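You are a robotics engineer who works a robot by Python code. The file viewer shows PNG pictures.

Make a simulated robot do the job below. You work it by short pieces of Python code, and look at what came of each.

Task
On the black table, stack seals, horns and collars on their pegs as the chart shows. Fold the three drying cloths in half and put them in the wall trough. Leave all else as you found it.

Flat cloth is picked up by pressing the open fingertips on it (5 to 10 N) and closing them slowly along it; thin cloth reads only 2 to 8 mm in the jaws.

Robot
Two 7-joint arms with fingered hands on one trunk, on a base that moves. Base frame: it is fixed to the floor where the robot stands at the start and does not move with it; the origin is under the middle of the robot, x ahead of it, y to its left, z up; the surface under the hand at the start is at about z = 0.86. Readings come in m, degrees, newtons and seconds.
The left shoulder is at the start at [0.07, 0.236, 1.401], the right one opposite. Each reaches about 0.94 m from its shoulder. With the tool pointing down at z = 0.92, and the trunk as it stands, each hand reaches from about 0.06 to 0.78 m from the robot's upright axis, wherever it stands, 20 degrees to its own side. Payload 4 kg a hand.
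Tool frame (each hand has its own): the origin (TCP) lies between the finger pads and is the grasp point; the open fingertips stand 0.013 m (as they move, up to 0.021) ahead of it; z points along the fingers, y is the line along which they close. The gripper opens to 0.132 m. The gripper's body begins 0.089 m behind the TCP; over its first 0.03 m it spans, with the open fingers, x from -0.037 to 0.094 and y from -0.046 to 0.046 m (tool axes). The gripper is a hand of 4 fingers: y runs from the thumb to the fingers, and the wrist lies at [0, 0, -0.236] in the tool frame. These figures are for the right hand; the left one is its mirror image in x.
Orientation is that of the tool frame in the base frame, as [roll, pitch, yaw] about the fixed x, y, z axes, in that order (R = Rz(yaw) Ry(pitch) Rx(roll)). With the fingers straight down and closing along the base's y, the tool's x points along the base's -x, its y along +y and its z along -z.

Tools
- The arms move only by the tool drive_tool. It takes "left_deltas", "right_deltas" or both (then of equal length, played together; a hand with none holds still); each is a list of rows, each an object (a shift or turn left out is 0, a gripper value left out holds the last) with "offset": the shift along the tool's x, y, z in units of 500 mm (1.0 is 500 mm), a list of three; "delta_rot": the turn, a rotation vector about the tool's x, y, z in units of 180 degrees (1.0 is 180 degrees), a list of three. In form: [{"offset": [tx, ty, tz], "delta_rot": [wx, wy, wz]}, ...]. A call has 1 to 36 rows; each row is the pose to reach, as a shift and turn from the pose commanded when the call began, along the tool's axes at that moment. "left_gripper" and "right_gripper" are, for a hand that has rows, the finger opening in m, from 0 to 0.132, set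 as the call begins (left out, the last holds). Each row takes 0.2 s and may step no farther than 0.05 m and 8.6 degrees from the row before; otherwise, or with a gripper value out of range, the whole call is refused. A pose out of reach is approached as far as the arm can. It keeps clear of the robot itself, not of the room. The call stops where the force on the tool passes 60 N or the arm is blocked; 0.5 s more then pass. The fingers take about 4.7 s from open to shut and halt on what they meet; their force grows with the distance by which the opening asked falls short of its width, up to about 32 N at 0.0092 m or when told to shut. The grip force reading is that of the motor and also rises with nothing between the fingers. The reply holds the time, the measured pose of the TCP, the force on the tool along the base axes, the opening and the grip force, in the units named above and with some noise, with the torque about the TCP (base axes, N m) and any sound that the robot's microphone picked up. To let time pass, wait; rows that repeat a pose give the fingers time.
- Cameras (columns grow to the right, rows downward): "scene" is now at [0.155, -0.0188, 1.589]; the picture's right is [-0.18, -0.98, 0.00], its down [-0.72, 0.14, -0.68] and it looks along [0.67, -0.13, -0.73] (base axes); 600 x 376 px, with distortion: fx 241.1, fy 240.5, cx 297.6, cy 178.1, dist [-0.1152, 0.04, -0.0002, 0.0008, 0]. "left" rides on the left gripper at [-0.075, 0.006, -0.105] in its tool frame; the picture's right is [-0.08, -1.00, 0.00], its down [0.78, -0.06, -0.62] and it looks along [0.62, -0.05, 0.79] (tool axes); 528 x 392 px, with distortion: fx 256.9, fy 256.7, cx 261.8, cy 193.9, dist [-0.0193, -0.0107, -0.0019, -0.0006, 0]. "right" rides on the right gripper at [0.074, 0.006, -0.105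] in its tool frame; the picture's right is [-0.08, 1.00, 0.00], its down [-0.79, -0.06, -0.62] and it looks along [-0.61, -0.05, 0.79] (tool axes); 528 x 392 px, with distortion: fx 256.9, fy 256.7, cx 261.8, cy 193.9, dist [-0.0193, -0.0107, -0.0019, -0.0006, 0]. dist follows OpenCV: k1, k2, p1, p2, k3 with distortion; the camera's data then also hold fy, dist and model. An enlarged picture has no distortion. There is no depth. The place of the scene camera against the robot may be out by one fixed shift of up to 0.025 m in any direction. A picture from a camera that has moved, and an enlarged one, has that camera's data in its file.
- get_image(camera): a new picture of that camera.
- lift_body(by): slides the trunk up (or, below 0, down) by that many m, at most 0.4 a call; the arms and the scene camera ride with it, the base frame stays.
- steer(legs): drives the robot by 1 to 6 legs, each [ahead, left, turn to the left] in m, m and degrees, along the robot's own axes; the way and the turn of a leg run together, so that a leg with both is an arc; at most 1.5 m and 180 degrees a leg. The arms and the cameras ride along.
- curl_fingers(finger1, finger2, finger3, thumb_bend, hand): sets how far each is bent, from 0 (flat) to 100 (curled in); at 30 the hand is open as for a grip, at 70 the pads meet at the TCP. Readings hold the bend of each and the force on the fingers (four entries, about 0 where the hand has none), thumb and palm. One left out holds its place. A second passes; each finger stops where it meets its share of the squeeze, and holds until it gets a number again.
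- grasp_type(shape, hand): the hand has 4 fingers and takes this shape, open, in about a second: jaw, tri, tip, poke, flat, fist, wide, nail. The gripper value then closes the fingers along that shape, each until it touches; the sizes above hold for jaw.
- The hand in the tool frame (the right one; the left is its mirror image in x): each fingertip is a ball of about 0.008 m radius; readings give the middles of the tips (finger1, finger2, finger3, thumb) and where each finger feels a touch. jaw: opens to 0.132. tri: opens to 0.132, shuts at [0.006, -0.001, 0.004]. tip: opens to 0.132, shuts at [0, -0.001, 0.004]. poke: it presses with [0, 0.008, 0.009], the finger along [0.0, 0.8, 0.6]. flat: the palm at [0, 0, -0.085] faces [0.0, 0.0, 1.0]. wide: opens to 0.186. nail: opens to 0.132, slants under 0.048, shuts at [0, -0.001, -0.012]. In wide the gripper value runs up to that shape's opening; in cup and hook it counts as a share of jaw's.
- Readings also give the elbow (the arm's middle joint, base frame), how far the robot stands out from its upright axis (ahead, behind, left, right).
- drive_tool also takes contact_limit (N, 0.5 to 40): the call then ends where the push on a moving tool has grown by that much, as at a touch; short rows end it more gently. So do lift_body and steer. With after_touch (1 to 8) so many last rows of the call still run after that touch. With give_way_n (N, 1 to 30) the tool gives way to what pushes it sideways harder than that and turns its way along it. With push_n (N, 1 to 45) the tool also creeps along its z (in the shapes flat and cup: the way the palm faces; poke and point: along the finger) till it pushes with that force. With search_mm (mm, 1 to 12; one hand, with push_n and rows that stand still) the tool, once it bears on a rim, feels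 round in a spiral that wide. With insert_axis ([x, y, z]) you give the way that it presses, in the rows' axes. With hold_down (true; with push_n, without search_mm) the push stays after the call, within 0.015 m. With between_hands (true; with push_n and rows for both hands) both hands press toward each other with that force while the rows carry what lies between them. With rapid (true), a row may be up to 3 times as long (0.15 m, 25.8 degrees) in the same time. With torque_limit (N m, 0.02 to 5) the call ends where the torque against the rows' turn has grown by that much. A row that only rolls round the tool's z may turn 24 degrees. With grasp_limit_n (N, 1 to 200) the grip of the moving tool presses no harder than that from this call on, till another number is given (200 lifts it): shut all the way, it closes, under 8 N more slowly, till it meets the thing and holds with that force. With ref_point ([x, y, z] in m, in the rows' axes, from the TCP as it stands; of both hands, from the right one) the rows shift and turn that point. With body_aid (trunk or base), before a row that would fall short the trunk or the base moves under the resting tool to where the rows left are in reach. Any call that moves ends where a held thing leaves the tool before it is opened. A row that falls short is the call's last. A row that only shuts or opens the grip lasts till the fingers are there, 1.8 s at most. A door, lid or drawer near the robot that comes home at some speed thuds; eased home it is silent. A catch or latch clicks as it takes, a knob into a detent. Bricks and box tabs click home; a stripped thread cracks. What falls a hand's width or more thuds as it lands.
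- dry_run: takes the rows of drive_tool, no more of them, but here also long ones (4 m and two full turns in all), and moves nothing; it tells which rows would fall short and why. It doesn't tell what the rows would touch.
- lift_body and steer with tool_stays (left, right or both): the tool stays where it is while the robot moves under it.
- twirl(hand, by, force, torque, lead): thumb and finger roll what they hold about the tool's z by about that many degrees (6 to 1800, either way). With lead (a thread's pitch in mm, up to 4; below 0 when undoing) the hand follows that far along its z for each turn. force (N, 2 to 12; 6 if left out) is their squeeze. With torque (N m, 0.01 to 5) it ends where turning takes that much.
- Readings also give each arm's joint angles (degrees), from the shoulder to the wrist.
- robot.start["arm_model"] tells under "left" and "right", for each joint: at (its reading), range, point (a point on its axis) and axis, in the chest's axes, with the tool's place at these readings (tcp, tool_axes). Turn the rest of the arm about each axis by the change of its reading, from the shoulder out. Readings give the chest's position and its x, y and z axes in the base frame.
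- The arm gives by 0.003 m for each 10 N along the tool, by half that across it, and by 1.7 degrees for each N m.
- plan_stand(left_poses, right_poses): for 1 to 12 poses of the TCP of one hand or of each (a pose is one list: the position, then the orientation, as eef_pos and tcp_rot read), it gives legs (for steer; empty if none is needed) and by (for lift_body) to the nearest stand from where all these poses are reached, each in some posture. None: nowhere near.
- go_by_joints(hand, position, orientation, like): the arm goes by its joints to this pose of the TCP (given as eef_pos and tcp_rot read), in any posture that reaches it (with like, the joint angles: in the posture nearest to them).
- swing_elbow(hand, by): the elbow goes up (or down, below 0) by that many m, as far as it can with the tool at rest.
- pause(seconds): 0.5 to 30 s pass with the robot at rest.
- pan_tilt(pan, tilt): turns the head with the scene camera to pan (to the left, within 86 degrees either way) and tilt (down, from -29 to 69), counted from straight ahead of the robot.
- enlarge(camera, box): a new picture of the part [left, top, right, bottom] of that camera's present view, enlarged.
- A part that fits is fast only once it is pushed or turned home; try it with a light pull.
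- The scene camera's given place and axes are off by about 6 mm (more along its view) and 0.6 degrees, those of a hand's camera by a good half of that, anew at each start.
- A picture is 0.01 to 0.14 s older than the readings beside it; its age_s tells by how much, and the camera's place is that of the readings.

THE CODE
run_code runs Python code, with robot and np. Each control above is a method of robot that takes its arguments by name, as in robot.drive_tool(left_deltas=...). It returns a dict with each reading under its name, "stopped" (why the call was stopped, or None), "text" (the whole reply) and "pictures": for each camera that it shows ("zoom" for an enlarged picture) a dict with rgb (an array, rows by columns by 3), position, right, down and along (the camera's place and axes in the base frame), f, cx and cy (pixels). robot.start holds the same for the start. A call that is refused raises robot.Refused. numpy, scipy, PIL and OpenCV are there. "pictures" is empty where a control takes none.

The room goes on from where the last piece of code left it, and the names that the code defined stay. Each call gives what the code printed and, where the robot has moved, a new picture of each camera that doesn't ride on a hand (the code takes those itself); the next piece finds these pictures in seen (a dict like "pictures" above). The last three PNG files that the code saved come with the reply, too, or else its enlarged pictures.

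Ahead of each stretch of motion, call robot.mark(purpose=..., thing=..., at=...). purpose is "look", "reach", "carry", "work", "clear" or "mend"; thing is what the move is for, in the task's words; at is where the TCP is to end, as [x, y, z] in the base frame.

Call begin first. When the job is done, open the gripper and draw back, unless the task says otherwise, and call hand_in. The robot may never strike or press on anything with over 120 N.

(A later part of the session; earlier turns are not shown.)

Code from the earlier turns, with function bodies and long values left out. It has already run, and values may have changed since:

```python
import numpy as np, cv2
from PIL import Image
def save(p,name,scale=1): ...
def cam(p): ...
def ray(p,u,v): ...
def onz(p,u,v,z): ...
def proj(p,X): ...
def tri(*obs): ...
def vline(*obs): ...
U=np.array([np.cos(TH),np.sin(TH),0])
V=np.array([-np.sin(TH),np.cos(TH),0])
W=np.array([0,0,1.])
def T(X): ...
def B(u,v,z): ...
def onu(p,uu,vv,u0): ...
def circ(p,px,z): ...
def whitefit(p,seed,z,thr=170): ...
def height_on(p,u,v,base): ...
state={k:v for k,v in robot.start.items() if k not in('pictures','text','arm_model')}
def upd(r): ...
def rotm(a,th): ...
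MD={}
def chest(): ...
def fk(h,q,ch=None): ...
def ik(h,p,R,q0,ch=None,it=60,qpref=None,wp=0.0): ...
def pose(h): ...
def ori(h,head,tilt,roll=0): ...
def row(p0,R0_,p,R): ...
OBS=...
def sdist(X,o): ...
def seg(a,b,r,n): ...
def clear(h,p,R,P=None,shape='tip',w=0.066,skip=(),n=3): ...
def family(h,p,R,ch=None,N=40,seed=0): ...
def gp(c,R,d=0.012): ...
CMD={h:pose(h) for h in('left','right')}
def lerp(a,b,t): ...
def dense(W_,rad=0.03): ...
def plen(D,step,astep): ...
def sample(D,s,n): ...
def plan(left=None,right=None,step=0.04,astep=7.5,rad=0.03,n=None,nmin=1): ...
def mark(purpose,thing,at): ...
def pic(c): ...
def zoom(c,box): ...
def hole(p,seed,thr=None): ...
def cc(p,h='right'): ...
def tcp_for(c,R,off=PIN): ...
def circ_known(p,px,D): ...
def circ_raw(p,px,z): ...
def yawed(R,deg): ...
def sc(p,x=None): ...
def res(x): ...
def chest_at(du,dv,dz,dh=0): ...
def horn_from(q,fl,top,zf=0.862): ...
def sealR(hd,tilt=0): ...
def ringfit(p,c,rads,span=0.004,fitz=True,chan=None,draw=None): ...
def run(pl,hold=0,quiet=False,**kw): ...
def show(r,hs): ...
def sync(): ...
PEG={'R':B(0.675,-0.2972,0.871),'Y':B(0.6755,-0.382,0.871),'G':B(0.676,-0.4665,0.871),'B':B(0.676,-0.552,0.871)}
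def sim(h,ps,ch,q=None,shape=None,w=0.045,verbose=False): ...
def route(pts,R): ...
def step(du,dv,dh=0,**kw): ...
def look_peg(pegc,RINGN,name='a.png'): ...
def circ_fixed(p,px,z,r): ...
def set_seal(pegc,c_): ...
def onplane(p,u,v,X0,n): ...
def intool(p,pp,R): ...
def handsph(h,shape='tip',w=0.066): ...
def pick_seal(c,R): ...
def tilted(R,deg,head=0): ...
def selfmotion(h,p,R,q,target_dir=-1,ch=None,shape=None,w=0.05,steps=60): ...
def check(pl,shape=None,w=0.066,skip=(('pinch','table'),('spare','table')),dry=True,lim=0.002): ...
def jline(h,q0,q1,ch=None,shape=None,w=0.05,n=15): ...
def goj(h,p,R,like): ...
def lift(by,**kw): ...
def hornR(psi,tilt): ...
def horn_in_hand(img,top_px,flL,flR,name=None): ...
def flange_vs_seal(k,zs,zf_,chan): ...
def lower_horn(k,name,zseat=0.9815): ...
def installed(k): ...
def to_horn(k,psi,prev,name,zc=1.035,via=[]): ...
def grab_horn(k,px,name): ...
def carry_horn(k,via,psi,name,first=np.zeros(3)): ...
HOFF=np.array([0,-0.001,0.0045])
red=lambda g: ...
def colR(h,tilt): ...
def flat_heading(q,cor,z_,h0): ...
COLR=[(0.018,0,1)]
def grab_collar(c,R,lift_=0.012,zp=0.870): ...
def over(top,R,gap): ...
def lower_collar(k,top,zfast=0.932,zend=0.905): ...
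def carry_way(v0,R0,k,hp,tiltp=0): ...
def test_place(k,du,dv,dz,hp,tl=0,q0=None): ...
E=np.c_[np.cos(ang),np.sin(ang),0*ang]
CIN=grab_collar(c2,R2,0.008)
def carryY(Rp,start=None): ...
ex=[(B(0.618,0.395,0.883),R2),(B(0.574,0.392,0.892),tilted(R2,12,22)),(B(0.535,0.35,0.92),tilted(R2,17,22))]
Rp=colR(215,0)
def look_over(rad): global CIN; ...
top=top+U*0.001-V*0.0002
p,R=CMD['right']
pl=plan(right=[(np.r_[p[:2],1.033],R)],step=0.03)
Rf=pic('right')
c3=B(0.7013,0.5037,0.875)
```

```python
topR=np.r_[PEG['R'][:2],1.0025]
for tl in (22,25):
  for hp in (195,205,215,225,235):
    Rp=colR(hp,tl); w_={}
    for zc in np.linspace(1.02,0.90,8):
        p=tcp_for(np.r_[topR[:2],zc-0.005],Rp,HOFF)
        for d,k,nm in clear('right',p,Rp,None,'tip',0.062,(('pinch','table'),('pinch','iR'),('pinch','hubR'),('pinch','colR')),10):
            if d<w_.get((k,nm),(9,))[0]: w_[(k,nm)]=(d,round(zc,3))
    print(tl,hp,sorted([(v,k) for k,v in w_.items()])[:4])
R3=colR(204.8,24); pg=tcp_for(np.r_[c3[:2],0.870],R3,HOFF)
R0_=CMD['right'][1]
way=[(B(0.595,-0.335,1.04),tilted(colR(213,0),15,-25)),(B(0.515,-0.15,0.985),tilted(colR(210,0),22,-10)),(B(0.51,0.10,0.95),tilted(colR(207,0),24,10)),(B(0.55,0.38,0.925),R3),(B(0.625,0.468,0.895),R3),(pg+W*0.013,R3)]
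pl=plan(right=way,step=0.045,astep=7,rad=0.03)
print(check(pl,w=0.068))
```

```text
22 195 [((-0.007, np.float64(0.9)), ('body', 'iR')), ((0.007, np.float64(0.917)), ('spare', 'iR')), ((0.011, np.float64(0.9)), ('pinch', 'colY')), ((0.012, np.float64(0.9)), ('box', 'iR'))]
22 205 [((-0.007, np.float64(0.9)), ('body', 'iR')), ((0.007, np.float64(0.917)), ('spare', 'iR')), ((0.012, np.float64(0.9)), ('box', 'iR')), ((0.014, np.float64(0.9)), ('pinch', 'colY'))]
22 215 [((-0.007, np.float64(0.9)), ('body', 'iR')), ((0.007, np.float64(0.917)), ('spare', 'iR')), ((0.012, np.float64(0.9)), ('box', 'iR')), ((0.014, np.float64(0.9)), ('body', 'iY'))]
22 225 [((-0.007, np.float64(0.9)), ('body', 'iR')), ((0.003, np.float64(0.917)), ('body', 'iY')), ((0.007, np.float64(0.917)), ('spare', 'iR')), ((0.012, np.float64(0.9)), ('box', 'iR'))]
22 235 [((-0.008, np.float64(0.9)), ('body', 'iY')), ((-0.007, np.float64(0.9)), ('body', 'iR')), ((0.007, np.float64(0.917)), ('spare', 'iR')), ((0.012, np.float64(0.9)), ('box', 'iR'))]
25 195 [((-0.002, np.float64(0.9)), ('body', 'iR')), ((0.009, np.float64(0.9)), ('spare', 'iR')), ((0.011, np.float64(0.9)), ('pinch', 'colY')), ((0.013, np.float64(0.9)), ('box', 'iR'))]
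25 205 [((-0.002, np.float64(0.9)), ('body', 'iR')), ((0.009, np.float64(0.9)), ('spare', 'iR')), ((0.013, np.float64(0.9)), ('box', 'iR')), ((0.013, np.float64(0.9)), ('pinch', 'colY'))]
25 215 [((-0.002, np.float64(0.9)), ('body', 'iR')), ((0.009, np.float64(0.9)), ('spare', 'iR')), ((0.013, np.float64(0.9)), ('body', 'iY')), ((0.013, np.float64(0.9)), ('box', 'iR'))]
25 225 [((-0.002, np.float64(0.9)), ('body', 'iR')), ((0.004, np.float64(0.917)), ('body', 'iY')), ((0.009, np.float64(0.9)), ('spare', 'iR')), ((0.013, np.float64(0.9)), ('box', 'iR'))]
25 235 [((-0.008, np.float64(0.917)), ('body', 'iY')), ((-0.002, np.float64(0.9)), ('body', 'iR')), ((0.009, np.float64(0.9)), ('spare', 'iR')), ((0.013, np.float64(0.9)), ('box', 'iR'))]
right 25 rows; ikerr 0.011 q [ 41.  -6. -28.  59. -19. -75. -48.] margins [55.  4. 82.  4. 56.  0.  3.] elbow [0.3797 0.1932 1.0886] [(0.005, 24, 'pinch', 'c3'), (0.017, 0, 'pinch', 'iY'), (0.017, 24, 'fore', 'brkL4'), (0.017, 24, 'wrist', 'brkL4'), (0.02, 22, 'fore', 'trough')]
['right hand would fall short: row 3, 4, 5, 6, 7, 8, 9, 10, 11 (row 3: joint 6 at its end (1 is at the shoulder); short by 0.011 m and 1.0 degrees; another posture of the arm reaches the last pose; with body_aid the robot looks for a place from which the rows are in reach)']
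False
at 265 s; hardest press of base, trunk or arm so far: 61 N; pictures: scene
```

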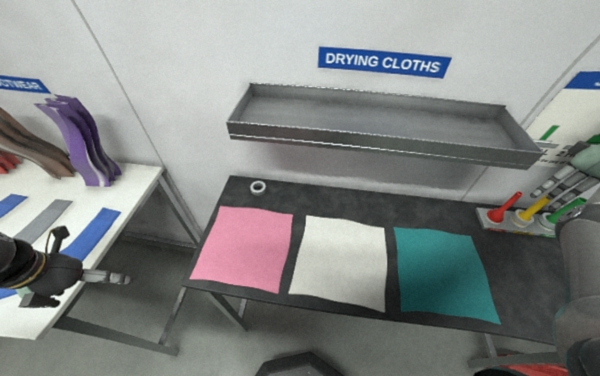

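```python
way=[(B(0.605,-0.34,1.035),tilted(colR(210,0),20,-30)),(B(0.52,-0.15,0.97),tilted(colR(207,0),28,-15)),(B(0.51,0.10,0.94),tilted(colR(205,0),26,10)),(B(0.55,0.38,0.92),R3),(B(0.625,0.468,0.897),R3),(pg+W*0.014,R3)]
pl=plan(right=way,step=0.045,astep=7,rad=0.03)
ok=check(pl,w=0.068); print(ok)
q=np.array(state['right_joint angles'])
for p,R in pl['right']:
    q,e,a,P=ik('right',p,R,q); print(T(p),np.round(q),T(P[3]),clear('right',p,R,P,'tip',0.068,(('pinch','table'),),1))
```

```text
right 26 rows; ikerr 0.000 q [ 41.  -6. -28.  59. -21. -75. -46.] margins [53.  0. 65.  4. 50.  3. 20.] elbow [0.3816 0.1924 1.0899] [(0.005, 25, 'pinch', 'c3'), (0.016, 25, 'fore', 'brkL4'), (0.016, 25, 'wrist', 'brkL4'), (0.018, 1, 'pinch', 'iY'), (0.019, 23, 'fore', 'trough')]
["right hand would fall short: row 9, 11, 12, 13, 14, 15, 16, 17, 18, 19, 20, 21, 22, 23, 24, 25, 26 (row 9: the arm would meet the robot's body; short by 0.009 m and 0.0 degrees; another posture of the arm reaches the last pose; with body_aid the robot looks for a place from which the rows are in reach)"]
False
[ 0.6613 -0.3739  1.0336] [  39.   46.   53.   54.  -27. -109. -145.] [ 0.3985 -0.1373  1.171 ] [(0.019, 'pinch', 'iY')]
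[ 0.639  -0.3604  1.0342] [  33.   37.   62.   72.  -30. -112. -145.] [ 0.386 -0.104  1.122] [(0.018, 'pinch', 'iY')]
[ 0.6157 -0.3445  1.0338] [  30.   29.   68.   87.  -32. -112. -146.] [ 0.3742 -0.0676  1.0865] [(0.029, 'pinch', 'iY')]
[ 0.5922 -0.3115  1.0252] [  29.   20.   73.  100.  -33. -111. -147.] [ 0.3641 -0.0197  1.0583] [(0.052, 'pinch', 'iY')]
[ 0.5754 -0.2737  1.0123] [  29.   12.   75.  109.  -34. -112. -148.] [0.3557 0.0238 1.0426] [(0.062, 'pinch', 'iR')]
[ 0.5585 -0.236   0.9994] [  29.    4.   78.  116.  -34. -111. -150.] [0.3437 0.0686 1.0322] [(0.047, 'box', 'trough')]
[ 0.5416 -0.1983  0.9865] [  28.   -4.   80.  123.  -34. -109. -151.] [0.3279 0.1146 1.0272] [(0.053, 'box', 'trough')]
[ 0.5256 -0.16    0.974 ] [  28.  -12.   82.  129.  -34. -105. -152.] [0.3079 0.1607 1.028 ] [(0.075, 'box', 'trough')]
[ 0.5187 -0.1182  0.9662] [  27.  -19.   81.  134.  -34. -104. -150.] [0.2853 0.1962 1.0314] [(0.071, 'spare', 'table')]
[ 0.517  -0.0752  0.961 ] [  17.  -23.   69.  136.  -25. -102. -147.] [0.2322 0.2039 1.0183] [(0.069, 'spare', 'table')]
[ 0.5153 -0.0322  0.9559] [   5.  -23.   53.  138.  -13. -101. -143.] [0.1705 0.1845 1.0034] [(0.067, 'spare', 'table')]
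[0.5136 0.0107 0.9507] [  -2.  -23.   44.  140.  -12.  -99. -134.] [0.1373 0.1789 1.0024] [(0.065, 'spare', 'table')]
[0.5119 0.0537 0.9456] [  -7.  -22.   35.  140.  -14.  -98. -124.] [0.1107 0.1672 1.0018] [(0.063, 'spare', 'table')]
[0.5112 0.0967 0.9407] [ -11.  -20.   27.  139.  -19.  -96. -111.] [0.095  0.1522 1.0004] [(0.061, 'spare', 'table')]
[0.5157 0.1396 0.9372] [-13. -14.  18. 137. -23. -96. -96.] [0.097  0.1234 0.9938] [(0.06, 'spare', 'table')]
[0.5218 0.1824 0.9341] [-11.  -9.  10. 134. -27. -97. -83.] [0.1144 0.0986 0.9875] [(0.058, 'spare', 'table')]
[0.5279 0.2251 0.9311] [ -8.  -5.   2. 130. -28. -98. -72.] [0.1396 0.0847 0.9837] [(0.057, 'spare', 'table')]
[0.534  0.2679 0.928 ] [ -4.  -2.  -5. 126. -29. -99. -64.] [0.1678 0.0812 0.9827] [(0.056, 'spare', 'table')]
[0.5401 0.3107 0.925 ] [  1.  -0. -11. 120. -29. -98. -57.] [0.1963 0.086  0.9844] [(0.055, 'spare', 'table')]
[0.5463 0.3534 0.9219] [  6.  -0. -16. 115. -28. -98. -52.] [0.2237 0.0969 0.9889] [(0.054, 'spare', 'table')]
[0.562  0.393  0.9164] [ 12.  -0. -21. 107. -27. -96. -48.] [0.2544 0.1117 0.9974] [(0.049, 'spare', 'table')]
[0.589  0.4258 0.908 ] [ 18.  -1. -24.  97. -26. -92. -45.] [0.2878 0.1273 1.0109] [(0.041, 'spare', 'table')]
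[0.6173 0.4575 0.8998] [ 25.  -2. -27.  87. -25. -88. -44.] [0.319  0.1457 1.0292] [(0.03, 'fore', 'trough')]
[0.6527 0.4814 0.8937] [ 32.  -3. -28.  75. -23. -82. -44.] [0.3484 0.1657 1.0526] [(0.019, 'fore', 'trough')]
[0.6837 0.4964 0.89  ] [ 38.  -5. -28.  65. -22. -78. -45.] [0.3708 0.1827 1.0759] [(0.008, 'pinch', 'c3')]
[0.6992 0.5038 0.8881] [ 41.  -6. -28.  59. -21. -75. -46.] [0.3816 0.1924 1.0899] [(0.005, 'pinch', 'c3')]
at 265 s; hardest press of base, trunk or arm so far: 61 N; pictures: scene
```

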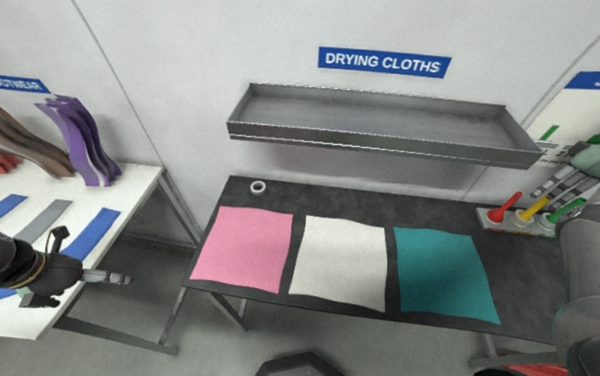

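```python
def tryway(way,w=0.068,h='right',verbose=True,**kw):
    pl=plan(**{h:way},step=0.045,astep=7,rad=0.03)
    ok=check(pl,w=w,**kw); print(ok)
    q=np.array(state[h+'_joint angles'])
    if verbose:
      for p,R in pl[h]:
        q,e,a,P=ik(h,p,R,q); print(T(p),np.round(q),T(P[3]),clear(h,p,R,P,state[h+'_shape'],w,(('pinch','table'),),1))
    return pl,ok
way=[(B(0.615,-0.35,1.03),tilted(colR(210,0),14,-25)),(B(0.565,-0.22,0.955),tilted(colR(208,0),15,-5)),(B(0.57,0.05,0.915),tilted(colR(205,0),17,20)),(B(0.585,0.38,0.91),colR(204.8,22)),(B(0.635,0.472,0.897),R3),(pg+W*0.014,R3)]
pl,ok=tryway(way)
```

```text
right 24 rows; ikerr 0.000 q [ 43.  -4. -30.  58. -29. -73. -37.] margins [71.  2. 73. 22. 41.  0. 26.] elbow [0.3918 0.1884 1.0974] [(0.005, 23, 'pinch', 'c3'), (0.016, 1, 'pinch', 'iY'), (0.016, 23, 'fore', 'brkL4'), (0.016, 23, 'wrist', 'brkL4'), (0.018, 21, 'fore', 'trough')]
['every row is in reach']
True
[ 0.6586 -0.3733  1.0325] [  39.   46.   54.   54.  -27. -110. -145.] [ 0.3977 -0.1359  1.1681] [(0.017, 'pinch', 'iY')]
[ 0.6308 -0.3575  1.0302] [  33.   36.   64.   74.  -30. -113. -145.] [ 0.3842 -0.0985  1.1158] [(0.016, 'pinch', 'iY')]
[ 0.6056 -0.3255  1.0159] [  30.   26.   70.   88.  -31. -114. -145.] [ 0.3733 -0.0531  1.0784] [(0.031, 'pinch', 'iY')]
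[ 0.5914 -0.2887  0.9946] [  29.   19.   72.   96.  -32. -115. -146.] [ 0.3644 -0.0161  1.0575] [(0.05, 'pinch', 'iR')]
[ 0.5773 -0.2519  0.9734] [  28.   12.   74.  102.  -32. -115. -146.] [0.3522 0.0213 1.0408] [(0.058, 'pinch', 'iR')]
[ 0.5666 -0.2125  0.9555] [  27.    6.   74.  108.  -32. -114. -145.] [0.3381 0.0584 1.0289] [(0.047, 'body', 'trough')]
[ 0.566  -0.1685  0.9474] [  26.   -0.   72.  112.  -32. -114. -142.] [0.3248 0.091  1.0226] [(0.033, 'fore', 'trough')]
[ 0.5668 -0.1242  0.9408] [  24.   -5.   69.  116.  -32. -114. -138.] [0.3087 0.12   1.0185] [(0.031, 'wrist', 'trough')]
[ 0.5676 -0.0798  0.9342] [  22.  -10.   65.  119.  -32. -113. -133.] [0.2897 0.1455 1.0158] [(0.032, 'fore', 'trough')]
[ 0.5684 -0.0355  0.9277] [  20.  -15.   61.  121.  -33. -111. -127.] [0.2685 0.1665 1.0141] [(0.032, 'wrist', 'trough')]
[0.5692 0.0088 0.9211] [  17.  -18.   55.  122.  -34. -110. -120.] [0.2465 0.1819 1.0129] [(0.034, 'fore', 'trough')]
[0.5703 0.0533 0.9157] [  14.  -20.   49.  122.  -36. -108. -112.] [0.2252 0.1908 1.0115] [(0.036, 'fore', 'trough')]
[0.5722 0.098  0.9143] [  10.  -21.   41.  122.  -39. -106. -103.] [0.2069 0.1914 1.0087] [(0.037, 'fore', 'trough')]
[0.5742 0.1428 0.9136] [   7.  -20.   33.  121.  -41. -105.  -93.] [0.1942 0.1846 1.0047] [(0.037, 'fore', 'trough')]
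[0.5763 0.1876 0.9129] [   5.  -18.   24.  119.  -42. -103.  -82.] [0.1895 0.1726 1.0002] [(0.038, 'fore', 'trough')]
[0.5783 0.2323 0.9122] [   5.  -14.   16.  117.  -43. -102.  -72.] [0.1937 0.1584 0.9963] [(0.039, 'fore', 'trough')]
[0.5803 0.2771 0.9116] [   6.  -11.    7.  113.  -43. -101.  -62.] [0.2067 0.1456 0.9944] [(0.04, 'fore', 'trough')]
[0.5824 0.3219 0.9109] [  9.  -8.  -1. 109. -42. -99. -53.] [0.2268 0.137  0.9956] [(0.04, 'fore', 'trough')]
[0.5854 0.3665 0.9099] [ 13.  -5.  -9. 104. -41. -97. -46.] [0.2523 0.1345 1.0008] [(0.041, 'fore', 'trough')]
[0.6004 0.4083 0.906 ] [ 19.  -3. -16.  96. -39. -93. -40.] [0.2871 0.1373 1.0128] [(0.033, 'fore', 'trough')]
[0.6217 0.4474 0.9005] [ 26.  -2. -23.  86. -36. -88. -36.] [0.323  0.1463 1.0314] [(0.024, 'fore', 'trough')]
[0.6517 0.4795 0.8948] [ 33.  -2. -27.  75. -33. -82. -35.] [0.3565 0.1626 1.057 ] [(0.018, 'fore', 'trough')]
[0.6833 0.4959 0.8903] [ 40.  -3. -29.  64. -30. -77. -36.] [0.3808 0.1786 1.0824] [(0.009, 'pinch', 'c3')]
[0.6992 0.5038 0.8881] [ 43.  -4. -30.  58. -29. -73. -37.] [0.3918 0.1884 1.0974] [(0.005, 'pinch', 'c3')]
at 265 s; hardest press of base, trunk or arm so far: 61 N; pictures: scene
```

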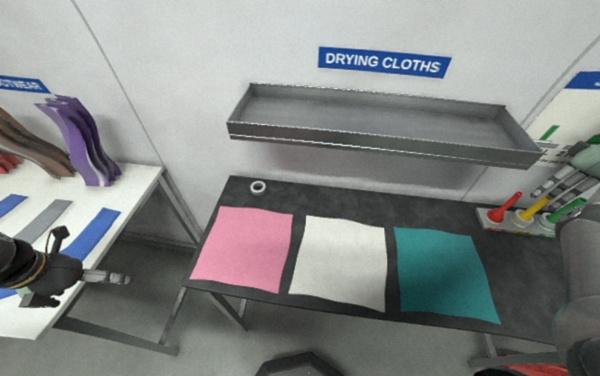

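```python
way=[(B(0.615,-0.35,1.03),tilted(colR(210,0),16,-25)),(B(0.565,-0.22,0.955),tilted(colR(208,0),18,-8)),(B(0.57,0.05,0.915),tilted(colR(205,0),19,12)),(B(0.585,0.40,0.908),colR(204.8,23))]
pl,ok=tryway(way,verbose=False); assert ok
mark('reach','collar',pg)
r=run(pl,right_gripper=0.068)
Rf=pic('right'); save(Rf,'b.png',2)
way=[(B(0.635,0.472,0.897),R3),(pg+W*0.014,R3)]
pl,ok=tryway(way)
```

```text
right 21 rows; ikerr 0.000 q [ 16.  -3. -16. 100. -40. -94. -40.] margins [69.  3. 71. 20. 39.  2. 25.] elbow [0.2719 0.1321 1.0062] [(0.016, 1, 'pinch', 'iY'), (0.04, 0, 'pinch', 'iG'), (0.042, 0, 'pinch', 'iR'), (0.043, 7, 'fore', 'trough'), (0.043, 7, 'wrist', 'trough')]
['every row is in reach']
True
right T [0.5852 0.4008 0.9089] err [0.0002 0.0008 0.0009] ang 0.2 F [0.1, -0.3, -0.3] w 0.0674 ff [0.0, 0.0, 0.0, 0.0, 0.1] touch None q [14.4, 1.1, -24.9, 103.2, -7.2, -93.8, -63.1] elb [0.2721 0.1102 1.0021]
  t 270.4 stopped None {'hardest press of base, trunk or arm so far': '61 N', 'stops so far': 1} chest z 1.3309
right 5 rows; ikerr 0.000 q [ 38.  -8. -26.  61.  -6. -76. -62.] margins [ 84.  15. 119.  47.  77.  23. 110.] elbow [0.3644 0.2034 1.0808] [(0.005, 4, 'pinch', 'c3'), (0.016, 4, 'fore', 'brkL4'), (0.016, 4, 'wrist', 'brkL4'), (0.018, 2, 'fore', 'trough'), (0.018, 2, 'wrist', 'trough')]
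['every row is in reach']
True
[0.5984 0.4197 0.9057] [ 18.  -0. -26.  97.  -7. -92. -62.] [0.2858 0.1255 1.0101] [(0.037, 'fore', 'trough')]
[0.6227 0.4539 0.9   ] [ 24.  -2. -28.  88.  -6. -88. -61.] [0.3105 0.1486 1.0259] [(0.025, 'fore', 'trough')]
[0.6542 0.4812 0.8944] [ 30.  -5. -28.  77.  -6. -83. -61.] [0.3344 0.1737 1.0467] [(0.018, 'fore', 'trough')]
[0.6842 0.4964 0.8902] [ 35.  -7. -27.  67.  -6. -79. -62.] [0.3542 0.1932 1.0678] [(0.008, 'pinch', 'c3')]
[0.6992 0.5038 0.8881] [ 38.  -8. -26.  61.  -6. -76. -62.] [0.3644 0.2034 1.0808] [(0.005, 'pinch', 'c3')]
at 270 s; hardest press of base, trunk or arm so far: 61 N; pictures: scene, b.png
```

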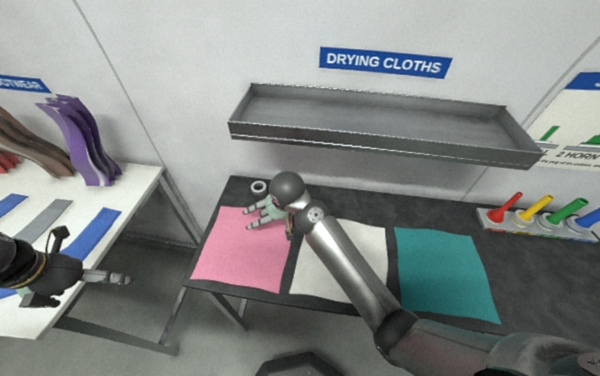

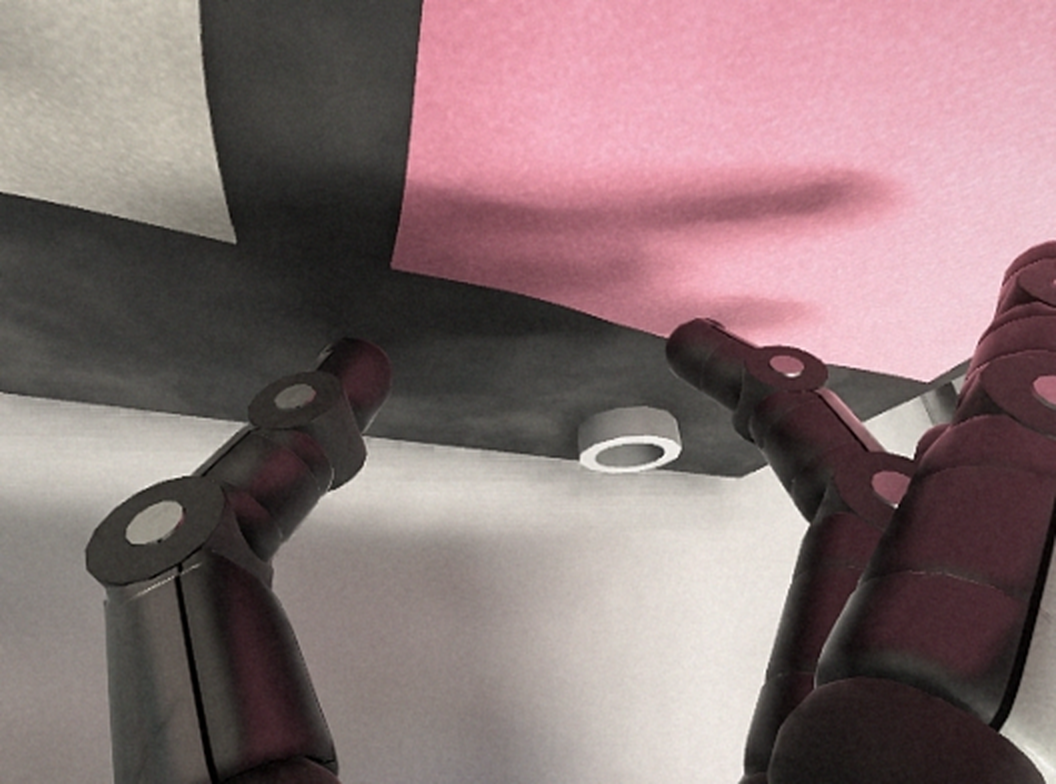

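```python
r=run(pl)
za=zoom('right',[160,90,360,240]); save(za,'a.png',1)
```

```text
right T [0.6987 0.5034 0.8874] err [-0.0006 -0.0004 -0.0007] ang 0.3 F [0.4, 0.4, -0.6] w 0.0674 ff [0.0, 0.0, 0.0, 0.0, 0.1] touch None q [37.7, -7.5, -26.4, 62.7, -6.7, -77.4, -61.1] elb [0.3652 0.1992 1.0779]
  t 272.1 stopped None {'hardest press of base, trunk or arm so far': '61 N', 'stops so far': 1} chest z 1.3309
at 272 s; hardest press of base, trunk or arm so far: 61 N; pictures: scene, a.png
```

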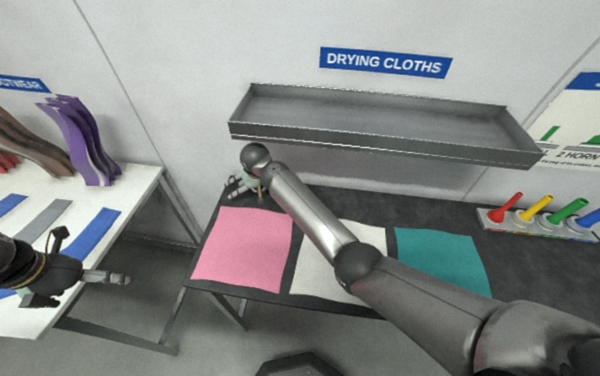

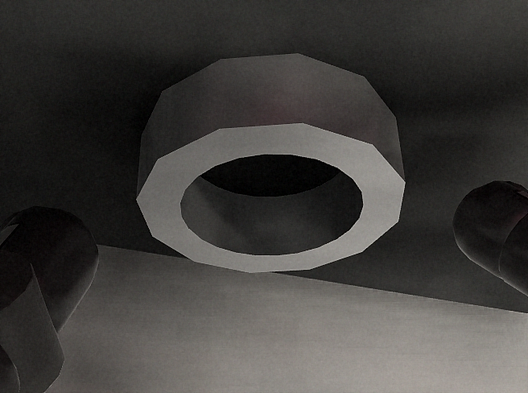

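```python
q=cc(za)
cor=[(220,129),(303,123),(373,145),(405,182),(397,221),(362,253),(308,270),(248,272),(192,261),(152,236),(136,198),(157,158)]
c3,h3=flat_heading(q,cor,0.875,205); print(T(c3),h3,circ_raw(q,cor,0.875)[1])
c3n,n=ringfit(q,c3,COLR,span=0.002); print(T(c3n),n)
assert np.linalg.norm(T(c3)[:2]-[0.7013,0.5037])<0.004 and abs(h3-205)<5
R3=colR(h3,24)
CIN=grab_collar(c3,R3,0.012); OBS.pop('c3'); print(CIN)
```

```text
[0.7021 0.5047 0.875 ] 204.42321939349654 0.05228069693371598
[0.7038 0.5053 0.8737] 72
right T [0.7011 0.5046 0.8737] err [-0.0001 -0.     -0.0002] ang 0.0 F [0.1, 0.7, -0.2] w 0.048 ff [0.7, 8.7, 0.1, 0.1, 8.8] touch [[0.0264, 0.0843, 0.0075], [0.0003, 0.0262, 0.0051], None, [-0.0001, -0.026, 0.0026]] q [37.7, -7.5, -26.4, 60.4, -6.7, -74.9, -61.0] elb [0.3652 0.1992 1.0779]
  t 274.9 stopped None {'hardest press of base, trunk or arm so far': '61 N', 'stops so far': 1} chest z 1.3309
right T [0.7015 0.505  0.8857] err [0.0003 0.0004 0.    ] ang 0.0 F [0.3, -0.2, -1.7] w 0.048 ff [0.0, 8.7, 0.0, 0.1, 8.7] touch [None, [0.0001, 0.0259, 0.0047], None, [0.0002, -0.0258, 0.003]] q [38.0, -7.7, -25.9, 61.9, -7.1, -76.6, -61.0] elb [0.366  0.2002 1.079 ]
  t 276.0 stopped None {'hardest press of base, trunk or arm so far': '61 N', 'stops so far': 1} chest z 1.3309
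bore top [0.7051 0.5061 0.8849] 70 [-0.0032 -0.0006  0.0023] [0.0016 0.0012 0.0033]
[-0.0032 -0.0006  0.0023]
at 276 s; hardest press of base, trunk or arm so far: 61 N; pictures: scene, a.png
```

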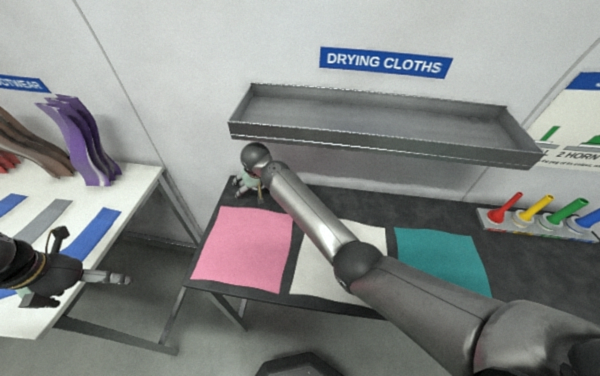

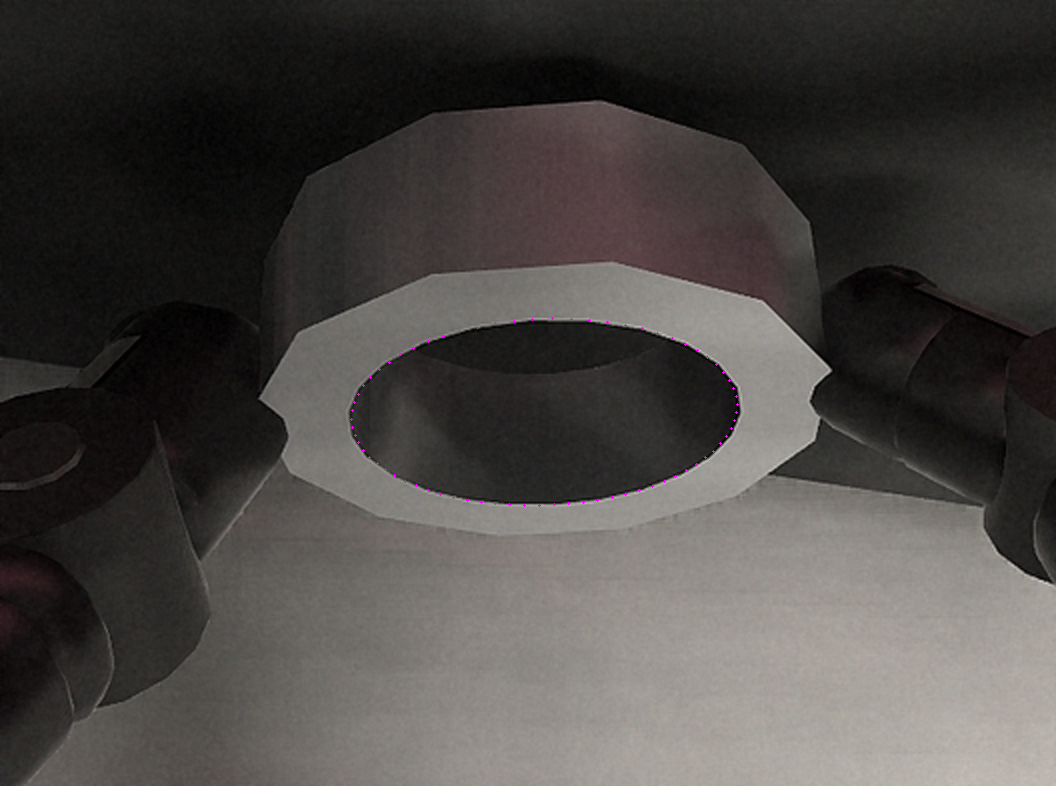

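```python
b=state['robot x, y, heading']; hd=b[2]; b=T([b[0],b[1],0]); print(b,hd,state['trunk travel left (down, up)'])
```

```text
[0.0236 0.2689 0.    ] 10.2 [-0.811, 0.129]
at 276 s; hardest press of base, trunk or arm so far: 61 N; pictures: none, as the robot has not moved
```

```python
def clR(cam,tilt,yaw=0):
    t=np.radians(tilt); z=U*np.sin(t)-W*np.cos(t); x=V*(1 if cam=='in' else -1)
    return rotm([0,0,1],np.radians(yaw))@np.array([x,np.cross(z,x),z]).T
def chest_abs(u,v,dz,hd_):
    b=state['robot x, y, heading']; bb=T([b[0],b[1],0]); return chest_at(u-bb[0],v-bb[1],dz,hd_-b[2])
def best(h,p,R,ch,N=25):
    out=[]
    for q,P in family(h,p,R,ch,N):
        mg=np.minimum(q-MD[h]['rng'][:,0],MD[h]['rng'][:,1]-q).min(); out.append((mg,q,P))
    return sorted(out,key=lambda o:-o[0])
print(MD['left']['rng'].T)
for ub in (0.0,0.04):
  ch=chest_abs(ub,0,0.125,-9.06)
  for cam in ('in','out'):
    for nm,u_,z_,tl in [('pick',0.478,0.872,0),('carry',0.52,1.37,45),('top',0.73,1.35,55),('rel',0.615,1.21,15)]:
        o=best('right',B(u_,-0.092,z_),clR(cam,tl),ch)
        print(ub,cam,nm,[(int(m),np.round(q).astype(int).tolist(),np.round(T(P[3]),2).tolist()) for m,q,P in o[:2]])
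```

```text
[[ -66.  -23. -147.    2.  -84. -115. -172.]
 [ 170.  147.  147.  144.   84.  115.  172.]]
0.0 in pick [(21, [67, 19, -106, 79, -63, -17, 149], [0.37, -0.32, 1.32]), (20, [70, 18, -112, 80, -59, -13, 152], [0.38, -0.31, 1.33])]
0.0 in carry [(10, [152, 19, -124, 133, -58, -6, -162], [0.24, -0.32, 1.75]), (0, [131, 27, -100, 132, -83, -11, -165], [0.32, -0.36, 1.66])]
0.0 in top [(23, [46, 2, -18, 101, -28, -92, 46], [0.34, -0.24, 1.23]), (23, [48, 6, -33, 101, 30, -92, 4], [0.34, -0.26, 1.24])]
0.0 in rel [(3, [102, 22, -98, 89, -81, -2, 157], [0.39, -0.34, 1.52]), (2, [102, 22, -97, 89, -82, -3, 157], [0.39, -0.34, 1.52])]
0.0 out pick [(27, [74, 16, -119, 81, -55, -10, -24], [0.39, -0.3, 1.35]), (15, [60, 20, -95, 77, -68, -24, -37], [0.36, -0.33, 1.29])]
0.0 out carry [(10, [140, 24, -110, 133, -73, -9, 16], [0.29, -0.35, 1.7]), (5, [164, 8, -137, 134, -40, -4, 21], [0.18, -0.26, 1.78])]
0.0 out top [(23, [45, 3, -21, 102, -18, -92, -141], [0.33, -0.24, 1.23]), (19, [45, 4, -25, 102, -2, -92, -152], [0.33, -0.25, 1.23])]
0.0 out rel [(17, [114, 19, -117, 92, -66, 8, -17], [0.38, -0.32, 1.58]), (0, [100, 22, -95, 88, -83, -4, -24], [0.4, -0.34, 1.51])]
0.04 in pick [(20, [1, -2, -16, 93, -18, -95, 35], [0.14, -0.22, 1.11]), (19, [64, 22, -104, 87, -65, -23, 152], [0.4, -0.34, 1.3])]
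0.04 in carry [(4, [139, 24, -104, 139, -79, -7, -156], [0.33, -0.35, 1.7]), (0, [135, 25, -100, 139, -83, -7, -156], [0.34, -0.35, 1.69])]
0.04 in top [(17, [48, 12, -40, 109, 34, -97, 7], [0.38, -0.29, 1.24]), (17, [41, -1, -16, 109, -34, -97, 49], [0.36, -0.22, 1.22])]
0.04 in rel [(2, [104, 25, -98, 99, -81, -2, 165], [0.43, -0.35, 1.53]), (1, [103, 25, -97, 99, -82, -3, 164], [0.43, -0.35, 1.53])]
0.04 out pick [(27, [74, 18, -120, 89, -55, -14, -20], [0.43, -0.32, 1.35]), (17, [9, 1, -38, 86, 67, -97, 151], [0.19, -0.22, 1.12])]
0.04 out carry [(4, [142, 23, -107, 140, -76, -6, 24], [0.32, -0.35, 1.71]), (4, [139, 24, -103, 139, -80, -7, 24], [0.33, -0.35, 1.7])]
0.04 out top [(18, [41, 3, -21, 110, -17, -97, -142], [0.36, -0.24, 1.22]), (18, [41, 2, -20, 110, -21, -97, -139], [0.36, -0.24, 1.21])]
0.04 out rel [(19, [118, 21, -118, 102, -65, 7, -10], [0.41, -0.33, 1.6]), (1, [136, 6, -146, 106, -33, 18, 3], [0.37, -0.25, 1.69])]
at 276 s; hardest press of base, trunk or arm so far: 61 N; pictures: none, as the robot has not moved
```

```python
def cpath(vc,vt,s,cam):
    return [(B(0.478,vc+s*0.092,0.872),clR(cam,0)),(B(0.478,vc+s*0.092,0.95),clR(cam,8)),(B(0.485,vc+s*0.092,1.03),clR(cam,22)),(B(0.50,vt+s*0.092,1.2),clR(cam,50)),(B(0.53,vt+s*0.092,1.33),clR(cam,68)),(B(0.60,vt+s*0.092,1.375),clR(cam,68)),(B(0.73,vt+s*0.092,1.365),clR(cam,55)),(B(0.73,vt+s*0.092,1.32),clR(cam,50)),(B(0.67,vt+s*0.092,1.27),clR(cam,35)),(B(0.62,vt+s*0.092,1.21),clR(cam,18))]
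for ub in (-0.04,-0.08,-0.11):
    ch=chest_abs(ub,-0.04,0.125,-9.06); print('ub',ub)
    for h,s,cam,q in (('right',-1,'out',[20,-2,-16,70,-18,-90,-145]),('left',1,'in',[20,-2,16,70,18,-90,-35])):
        q=np.array(q,float)
        if h=='left':
            o=[x for x in best(h,*cpath(-0.08,0,s,cam)[0],ch) if x[2][3][2]<1.25]; q=o[0][1]
        for p,R in cpath(-0.08,-0.003,s,cam):
            q,e,a,P=ik(h,p,R,q,ch); print('  ',h,T(p),round(e,3),np.round(q),np.round(T(P[3]),2))
```

```text
ub -0.04
   right [ 0.478 -0.172  0.872] 0.0 [  12.   -3.   -8.   80.  -22.  -93. -149.] [ 0.13 -0.25  1.12]
   right [ 0.478 -0.172  0.95 ] 0.0 [   8.   -4.   -8.   97.  -24.  -98. -149.] [ 0.11 -0.25  1.12]
   right [ 0.485 -0.172  1.03 ] 0.0 [   5.    1.  -12.  114.  -24.  -97. -144.] [ 0.09 -0.27  1.11]
   right [ 0.5   -0.095  1.2  ] 0.0 [  24.   17.  -40.  129.  -28. -100. -110.] [ 0.19 -0.36  1.16]
   right [ 0.53  -0.095  1.33 ] 0.0 [  40.   21.  -44.  133.  -32. -101. -101.] [ 0.26 -0.38  1.22]
   right [ 0.6   -0.095  1.375] 0.0 [  45.   15.  -36.  121.  -29.  -95. -112.] [ 0.29 -0.34  1.23]
   right [ 0.73  -0.095  1.365] 0.0 [  55.    1.  -24.   89.  -28.  -88. -127.] [ 0.33 -0.27  1.28]
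   right [ 0.73  -0.095  1.32 ] 0.0 [  52.    0.  -23.   86.  -29.  -88. -128.] [ 0.32 -0.26  1.27]
   right [ 0.67  -0.095  1.27 ] 0.0 [  45.  -10.  -11.   89.  -34. -104. -134.] [ 0.29 -0.21  1.24]
   right [ 0.62  -0.095  1.21 ] 0.0 [  42.  -15.   -8.   87.  -25. -115. -144.] [ 0.27 -0.18  1.23]
   left [0.478 0.012 0.872] 0.0 [ 17.  -5. -16.  72. -33. -91.  50.] [0.16 0.15 1.14]
   left [0.478 0.012 0.95 ] 0.0 [ 12.  -6. -15.  91. -36. -98.  51.] [0.13 0.15 1.13]
   left [0.485 0.012 1.03 ] 0.0 [ 10.  -1. -21. 107. -37. -99.  57.] [0.12 0.18 1.12]
   left [0.5   0.089 1.2  ] 0.0 [ 10.  10. -16. 135. -40. -95.  59.] [0.12 0.25 1.12]
   left [0.53  0.089 1.33 ] 0.0 [ 24.  16. -20. 139. -43. -94.  68.] [0.19 0.28 1.16]
   left [0.6   0.089 1.375] 0.0 [ 34.  10. -16. 126. -40. -92.  58.] [0.24 0.25 1.19]
   left [0.73  0.089 1.365] 0.0 [ 51.   2. -11.  93. -37. -88.  49.] [0.31 0.2  1.26]
   left [0.73  0.089 1.32 ] 0.0 [ 48.   2. -11.  90. -38. -88.  48.] [0.31 0.2  1.25]
   left [0.67  0.089 1.27 ] 0.0 [  44.  -11.    2.   93.  -43. -106.   42.] [0.29 0.13 1.23]
   left [0.62  0.089 1.21 ] 0.003 [  40.   -5.  -11.   93.    0. -115.   12.] [0.27 0.16 1.21]
ub -0.08
   right [ 0.478 -0.172  0.872] 0.0 [  20.   -3.   -8.   70.  -21.  -90. -150.] [ 0.13 -0.25  1.14]
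   right [ 0.478 -0.172  0.95 ] 0.0 [  14.   -4.   -7.   89.  -23.  -97. -149.] [ 0.1  -0.25  1.13]
   right [ 0.485 -0.172  1.03 ] 0.0 [  10.   -0.  -11.  106.  -24.  -95. -146.] [ 0.08 -0.27  1.12]
   right [ 0.5   -0.095  1.2  ] 0.0 [  28.   17.  -40.  123.  -22.  -95. -115.] [ 0.17 -0.36  1.17]
   right [ 0.53  -0.095  1.33 ] 0.0 [  45.   23.  -47.  126.  -25.  -95. -103.] [ 0.24 -0.39  1.24]
   right [ 0.6   -0.095  1.375] 0.0 [  49.   16.  -39.  114.  -24.  -90. -114.] [ 0.26 -0.35  1.25]
   right [ 0.73  -0.095  1.365] 0.0 [  60.    2.  -26.   79.  -26.  -81. -128.] [ 0.3  -0.27  1.31]
   right [ 0.73  -0.095  1.32 ] 0.0 [  58.    1.  -25.   76.  -27.  -81. -129.] [ 0.3  -0.27  1.29]
   right [ 0.67  -0.095  1.27 ] 0.0 [  51.   -8.  -12.   79.  -34.  -98. -133.] [ 0.27 -0.22  1.27]
   right [ 0.62  -0.095  1.21 ] 0.0 [  49.  -15.   -3.   75.  -35. -110. -137.] [ 0.26 -0.18  1.26]
   left [0.478 0.012 0.872] 0.0 [ 24.  -6. -16.  63. -28. -87.  45.] [0.16 0.15 1.15]
   left [0.478 0.012 0.95 ] 0.0 [ 18.  -6. -16.  83. -30. -96.  47.] [0.13 0.15 1.14]
   left [0.485 0.012 1.03 ] 0.0 [ 16.  -1. -22. 101. -31. -96.  52.] [0.11 0.18 1.13]
   left [0.5   0.089 1.2  ] 0.0 [ 15.  13. -19. 128. -33. -91.  56.] [0.11 0.26 1.13]
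   left [0.53  0.089 1.33 ] 0.0 [ 31.  23. -26. 132. -35. -89.  68.] [0.18 0.32 1.19]
   left [0.6   0.089 1.375] 0.0 [ 39.  15. -21. 119. -33. -86.  59.] [0.22 0.27 1.21]
   left [0.73  0.089 1.365] 0.0 [ 56.   5. -16.  83. -33. -81.  49.] [0.29 0.22 1.29]
   left [0.73  0.089 1.32 ] 0.0 [ 54.   4. -15.  80. -34. -82.  48.] [0.29 0.21 1.28]
   left [0.67  0.089 1.27 ] 0.0 [  49.   -7.   -1.   83.  -42. -100.   44.] [0.27 0.15 1.25]
   left [0.62  0.089 1.21 ] 0.0 [  48.  -13.    8.   79.  -42. -114.   40.] [0.26 0.12 1.25]
ub -0.11
   right [ 0.478 -0.172  0.872] 0.0 [  26.   -3.   -8.   62.  -20.  -87. -151.] [ 0.13 -0.25  1.16]
   right [ 0.478 -0.172  0.95 ] 0.0 [  19.   -3.   -7.   82.  -23.  -95. -149.] [ 0.1  -0.25  1.14]
   right [ 0.485 -0.172  1.03 ] 0.0 [  15.   -0.  -11.  100.  -23.  -94. -146.] [ 0.08 -0.27  1.13]
   right [ 0.5   -0.095  1.2  ] 0.0 [  30.   16.  -40.  118.  -19.  -92. -119.] [ 0.15 -0.35  1.18]
   right [ 0.53  -0.095  1.33 ] 0.0 [  49.   24.  -50.  121.  -19.  -91. -107.] [ 0.21 -0.4   1.26]
   right [ 0.6   -0.095  1.375] 0.0 [  52.   17.  -41.  109.  -19.  -85. -117.] [ 0.24 -0.36  1.27]
   right [ 0.73  -0.095  1.365] 0.0 [  64.    1.  -28.   70.  -23.  -76. -130.] [ 0.28 -0.27  1.33]
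   right [ 0.73  -0.095  1.32 ] 0.0 [  62.    0.  -27.   67.  -24.  -76. -130.] [ 0.28 -0.26  1.32]
   right [ 0.67  -0.095  1.27 ] 0.0 [  56.   -7.  -13.   70.  -33.  -93. -132.] [ 0.26 -0.23  1.29]
   right [ 0.62  -0.095  1.21 ] 0.0 [  54.  -13.   -3.   65.  -35. -105. -135.] [ 0.25 -0.19  1.28]
   left [0.478 0.012 0.872] 0.0 [ 30.  -7. -16.  54. -22. -84.  40.] [0.15 0.14 1.17]
   left [0.478 0.012 0.95 ] 0.0 [ 23.  -6. -17.  77. -25. -93.  42.] [0.12 0.15 1.15]
   left [0.485 0.012 1.03 ] 0.0 [ 20.  -1. -23.  95. -25. -94.  47.] [0.1  0.18 1.14]
   left [0.5   0.089 1.2  ] 0.0 [ 19.  14. -21. 123. -26. -89.  51.] [0.1  0.27 1.14]
   left [0.53  0.089 1.33 ] 0.0 [ 35.  26. -31. 127. -25. -85.  64.] [0.16 0.33 1.21]
   left [0.6   0.089 1.375] 0.0 [ 42.  17. -25. 113. -26. -82.  55.] [0.2  0.28 1.23]
   left [0.73  0.089 1.365] 0.0 [ 60.   5. -18.  75. -28. -77.  45.] [0.27 0.22 1.31]
   left [0.73  0.089 1.32 ] 0.0 [ 58.   4. -17.  72. -29. -77.  45.] [0.27 0.21 1.3 ]
   left [0.67  0.089 1.27 ] 0.0 [ 53.  -4.  -4.  75. -38. -95.  43.] [0.25 0.17 1.27]
   left [0.62  0.089 1.21 ] 0.0 [  52.  -10.    5.   71.  -39. -108.   39.] [0.25 0.14 1.27]
at 276 s; hardest press of base, trunk or arm so far: 61 N; pictures: none, as the robot has not moved
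```

```python
Rp=colR(205,24); top=topR.copy()
mark('carry','collar',over(top,Rp,-0.102))
way=[(B(0.66,0.485,0.893),R3),(B(0.59,0.43,0.91),R3)]
pl,ok=tryway(way,w=0.048,verbose=False); assert ok
r=run(pl); assert not r['stopped']
def goto(u,v,hd_,**kw):
    b=state['robot x, y, heading']; bb=T([b[0],b[1],0]); dh=hd_-b[2]; a=np.radians(dh/2)
    d=np.array([u-bb[0],v-bb[1]]); d=np.array([[np.cos(a),np.sin(a)],[-np.sin(a),np.cos(a)]])@d/np.sinc(a/np.pi)
    return step(d[0],d[1],dh,**kw)
r=goto(-0.09,-0.04,-9.06)
```

```text
right 5 rows; ikerr 0.000 q [ 18.   0. -28.  98.  -7. -92. -59.] margins [ 84.  16. 119.  46.  77.  23. 111.] elbow [0.2891 0.1246 1.0108] [(0.017, 1, 'fore', 'trough'), (0.018, 1, 'wrist', 'trough'), (0.023, 0, 'fore', 'brkL4'), (0.023, 0, 'wrist', 'brkL4'), (0.035, 0, 'fore', 'brkL3')]
['every row is in reach']
True
right T [0.5884 0.4305 0.9099] err [-0.0016  0.0005 -0.0001] ang 0.4 F [0.6, 0.0, -1.8] w 0.048 ff [0.0, 8.8, 0.0, 0.0, 8.8] touch [None, [-0.0001, 0.0257, 0.0053], None, [0.0, -0.0254, 0.0036]] q [18.1, 1.1, -29.2, 99.3, -8.1, -92.2, -57.3] elb [0.2888 0.1189 1.0091]
  t 277.5 stopped None {'hardest press of base, trunk or arm so far': '61 N', 'stops so far': 1} chest z 1.3309
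left T [0.3192 0.3514 0.9803] err [ 0.0435 -0.4271  0.0002] ang 19.4 F [-0.2, 0.2, -0.5] w 0.1318 ff [0.0, 0.0, 0.0, 0.0, 0.0] touch None q [117.3, 80.7, -127.9, 125.8, -72.8, -8.5, -137.2] elb [0.0619 0.5264 1.3511]
right T [ 0.4993 -0.0811  0.9096] err [-0.0891 -0.5116 -0.0003] ang 19.3 F [0.2, -0.1, -2.1] w 0.048 ff [0.0, 8.7, 0.1, 0.0, 8.7] touch [None, [-0.0002, 0.0259, 0.005], None, [-0.0001, -0.0251, 0.0029]] q [18.2, 1.0, -29.1, 99.1, -8.1, -92.2, -57.4] elb [ 0.1135 -0.2745  1.01  ]
  t 280.3 stopped None {'hardest press of base, trunk or arm so far': '61 N', 'stops so far': 1} chest z 1.3311
base [-0.0923 -0.0484  0.    ] -9.4
at 280 s; hardest press of base, trunk or arm so far: 61 N; pictures: scene
```

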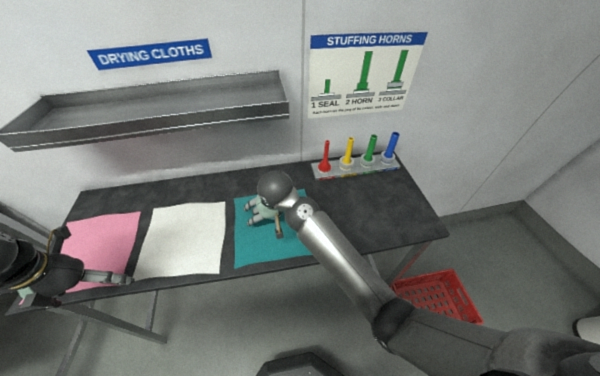

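```python
way=[(B(0.555,-0.21,1.0),colR(198,24)),(over(top,Rp,0.020)-U*0.05+V*0.015,Rp),(over(top,Rp,0.018)-U*0.008,Rp),(over(top,Rp,0.010),Rp)]
pl,ok=tryway(way,w=0.048,verbose=False); assert ok
r=run(pl)
za=zoom('right',[140,70,380,250]); p,R=pose('right')
c_,n=ringfit(cc(za),p+R@CIN,COLR,span=0.003); print('bore',T(c_),n,R.T@(c_-p))
im=cv2.resize(za['rgb'],None,fx=2,fy=2,interpolation=cv2.INTER_CUBIC)
for zz in (0,-0.02,-0.04):
  for x in proj(cc(za),top+0.0075*E+W*zz): cv2.circle(im,(int(2*x[0]),int(2*x[1])),1,(255,0,255),-1)
Image.fromarray(im).save('a.png')
Rf=pic('right'); save(Rf,'b.png',2)
```

```text
right 9 rows; ikerr 0.000 q [  48.   -4.   19.   68.  -21.  -96. -108.] margins [ 84.  11. 124.  43.  62.  11.  64.] elbow [ 0.2571 -0.2701  1.1236] [(0.018, 8, 'pinch', 'iR'), (0.041, 8, 'pinch', 'iY'), (0.058, 3, 'box', 'trough'), (0.059, 8, 'pinch', 'wall'), (0.063, 4, 'body', 'trough')]
['every row is in reach']
True
right T [ 0.6713 -0.2978  1.0298] err [-0.0005 -0.0002  0.0005] ang 0.2 F [0.2, 0.0, -1.8] w 0.048 ff [0.0, 8.9, 0.0, 0.0, 8.9] touch [None, [0.0002, 0.0257, 0.005], None, [-0.0001, -0.0261, 0.0029]] q [47.7, -4.2, 19.8, 70.5, -21.8, -96.9, -107.4] elb [ 0.2564 -0.268   1.12  ]
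  t 282.6 stopped None {'hardest press of base, trunk or arm so far': '61 N', 'stops so far': 1} chest z 1.331
bore [ 0.6748 -0.297   1.0294] 56 [-0.003  -0.0007  0.0018]
at 283 s; hardest press of base, trunk or arm so far: 61 N; pictures: scene, a.png, b.png
```

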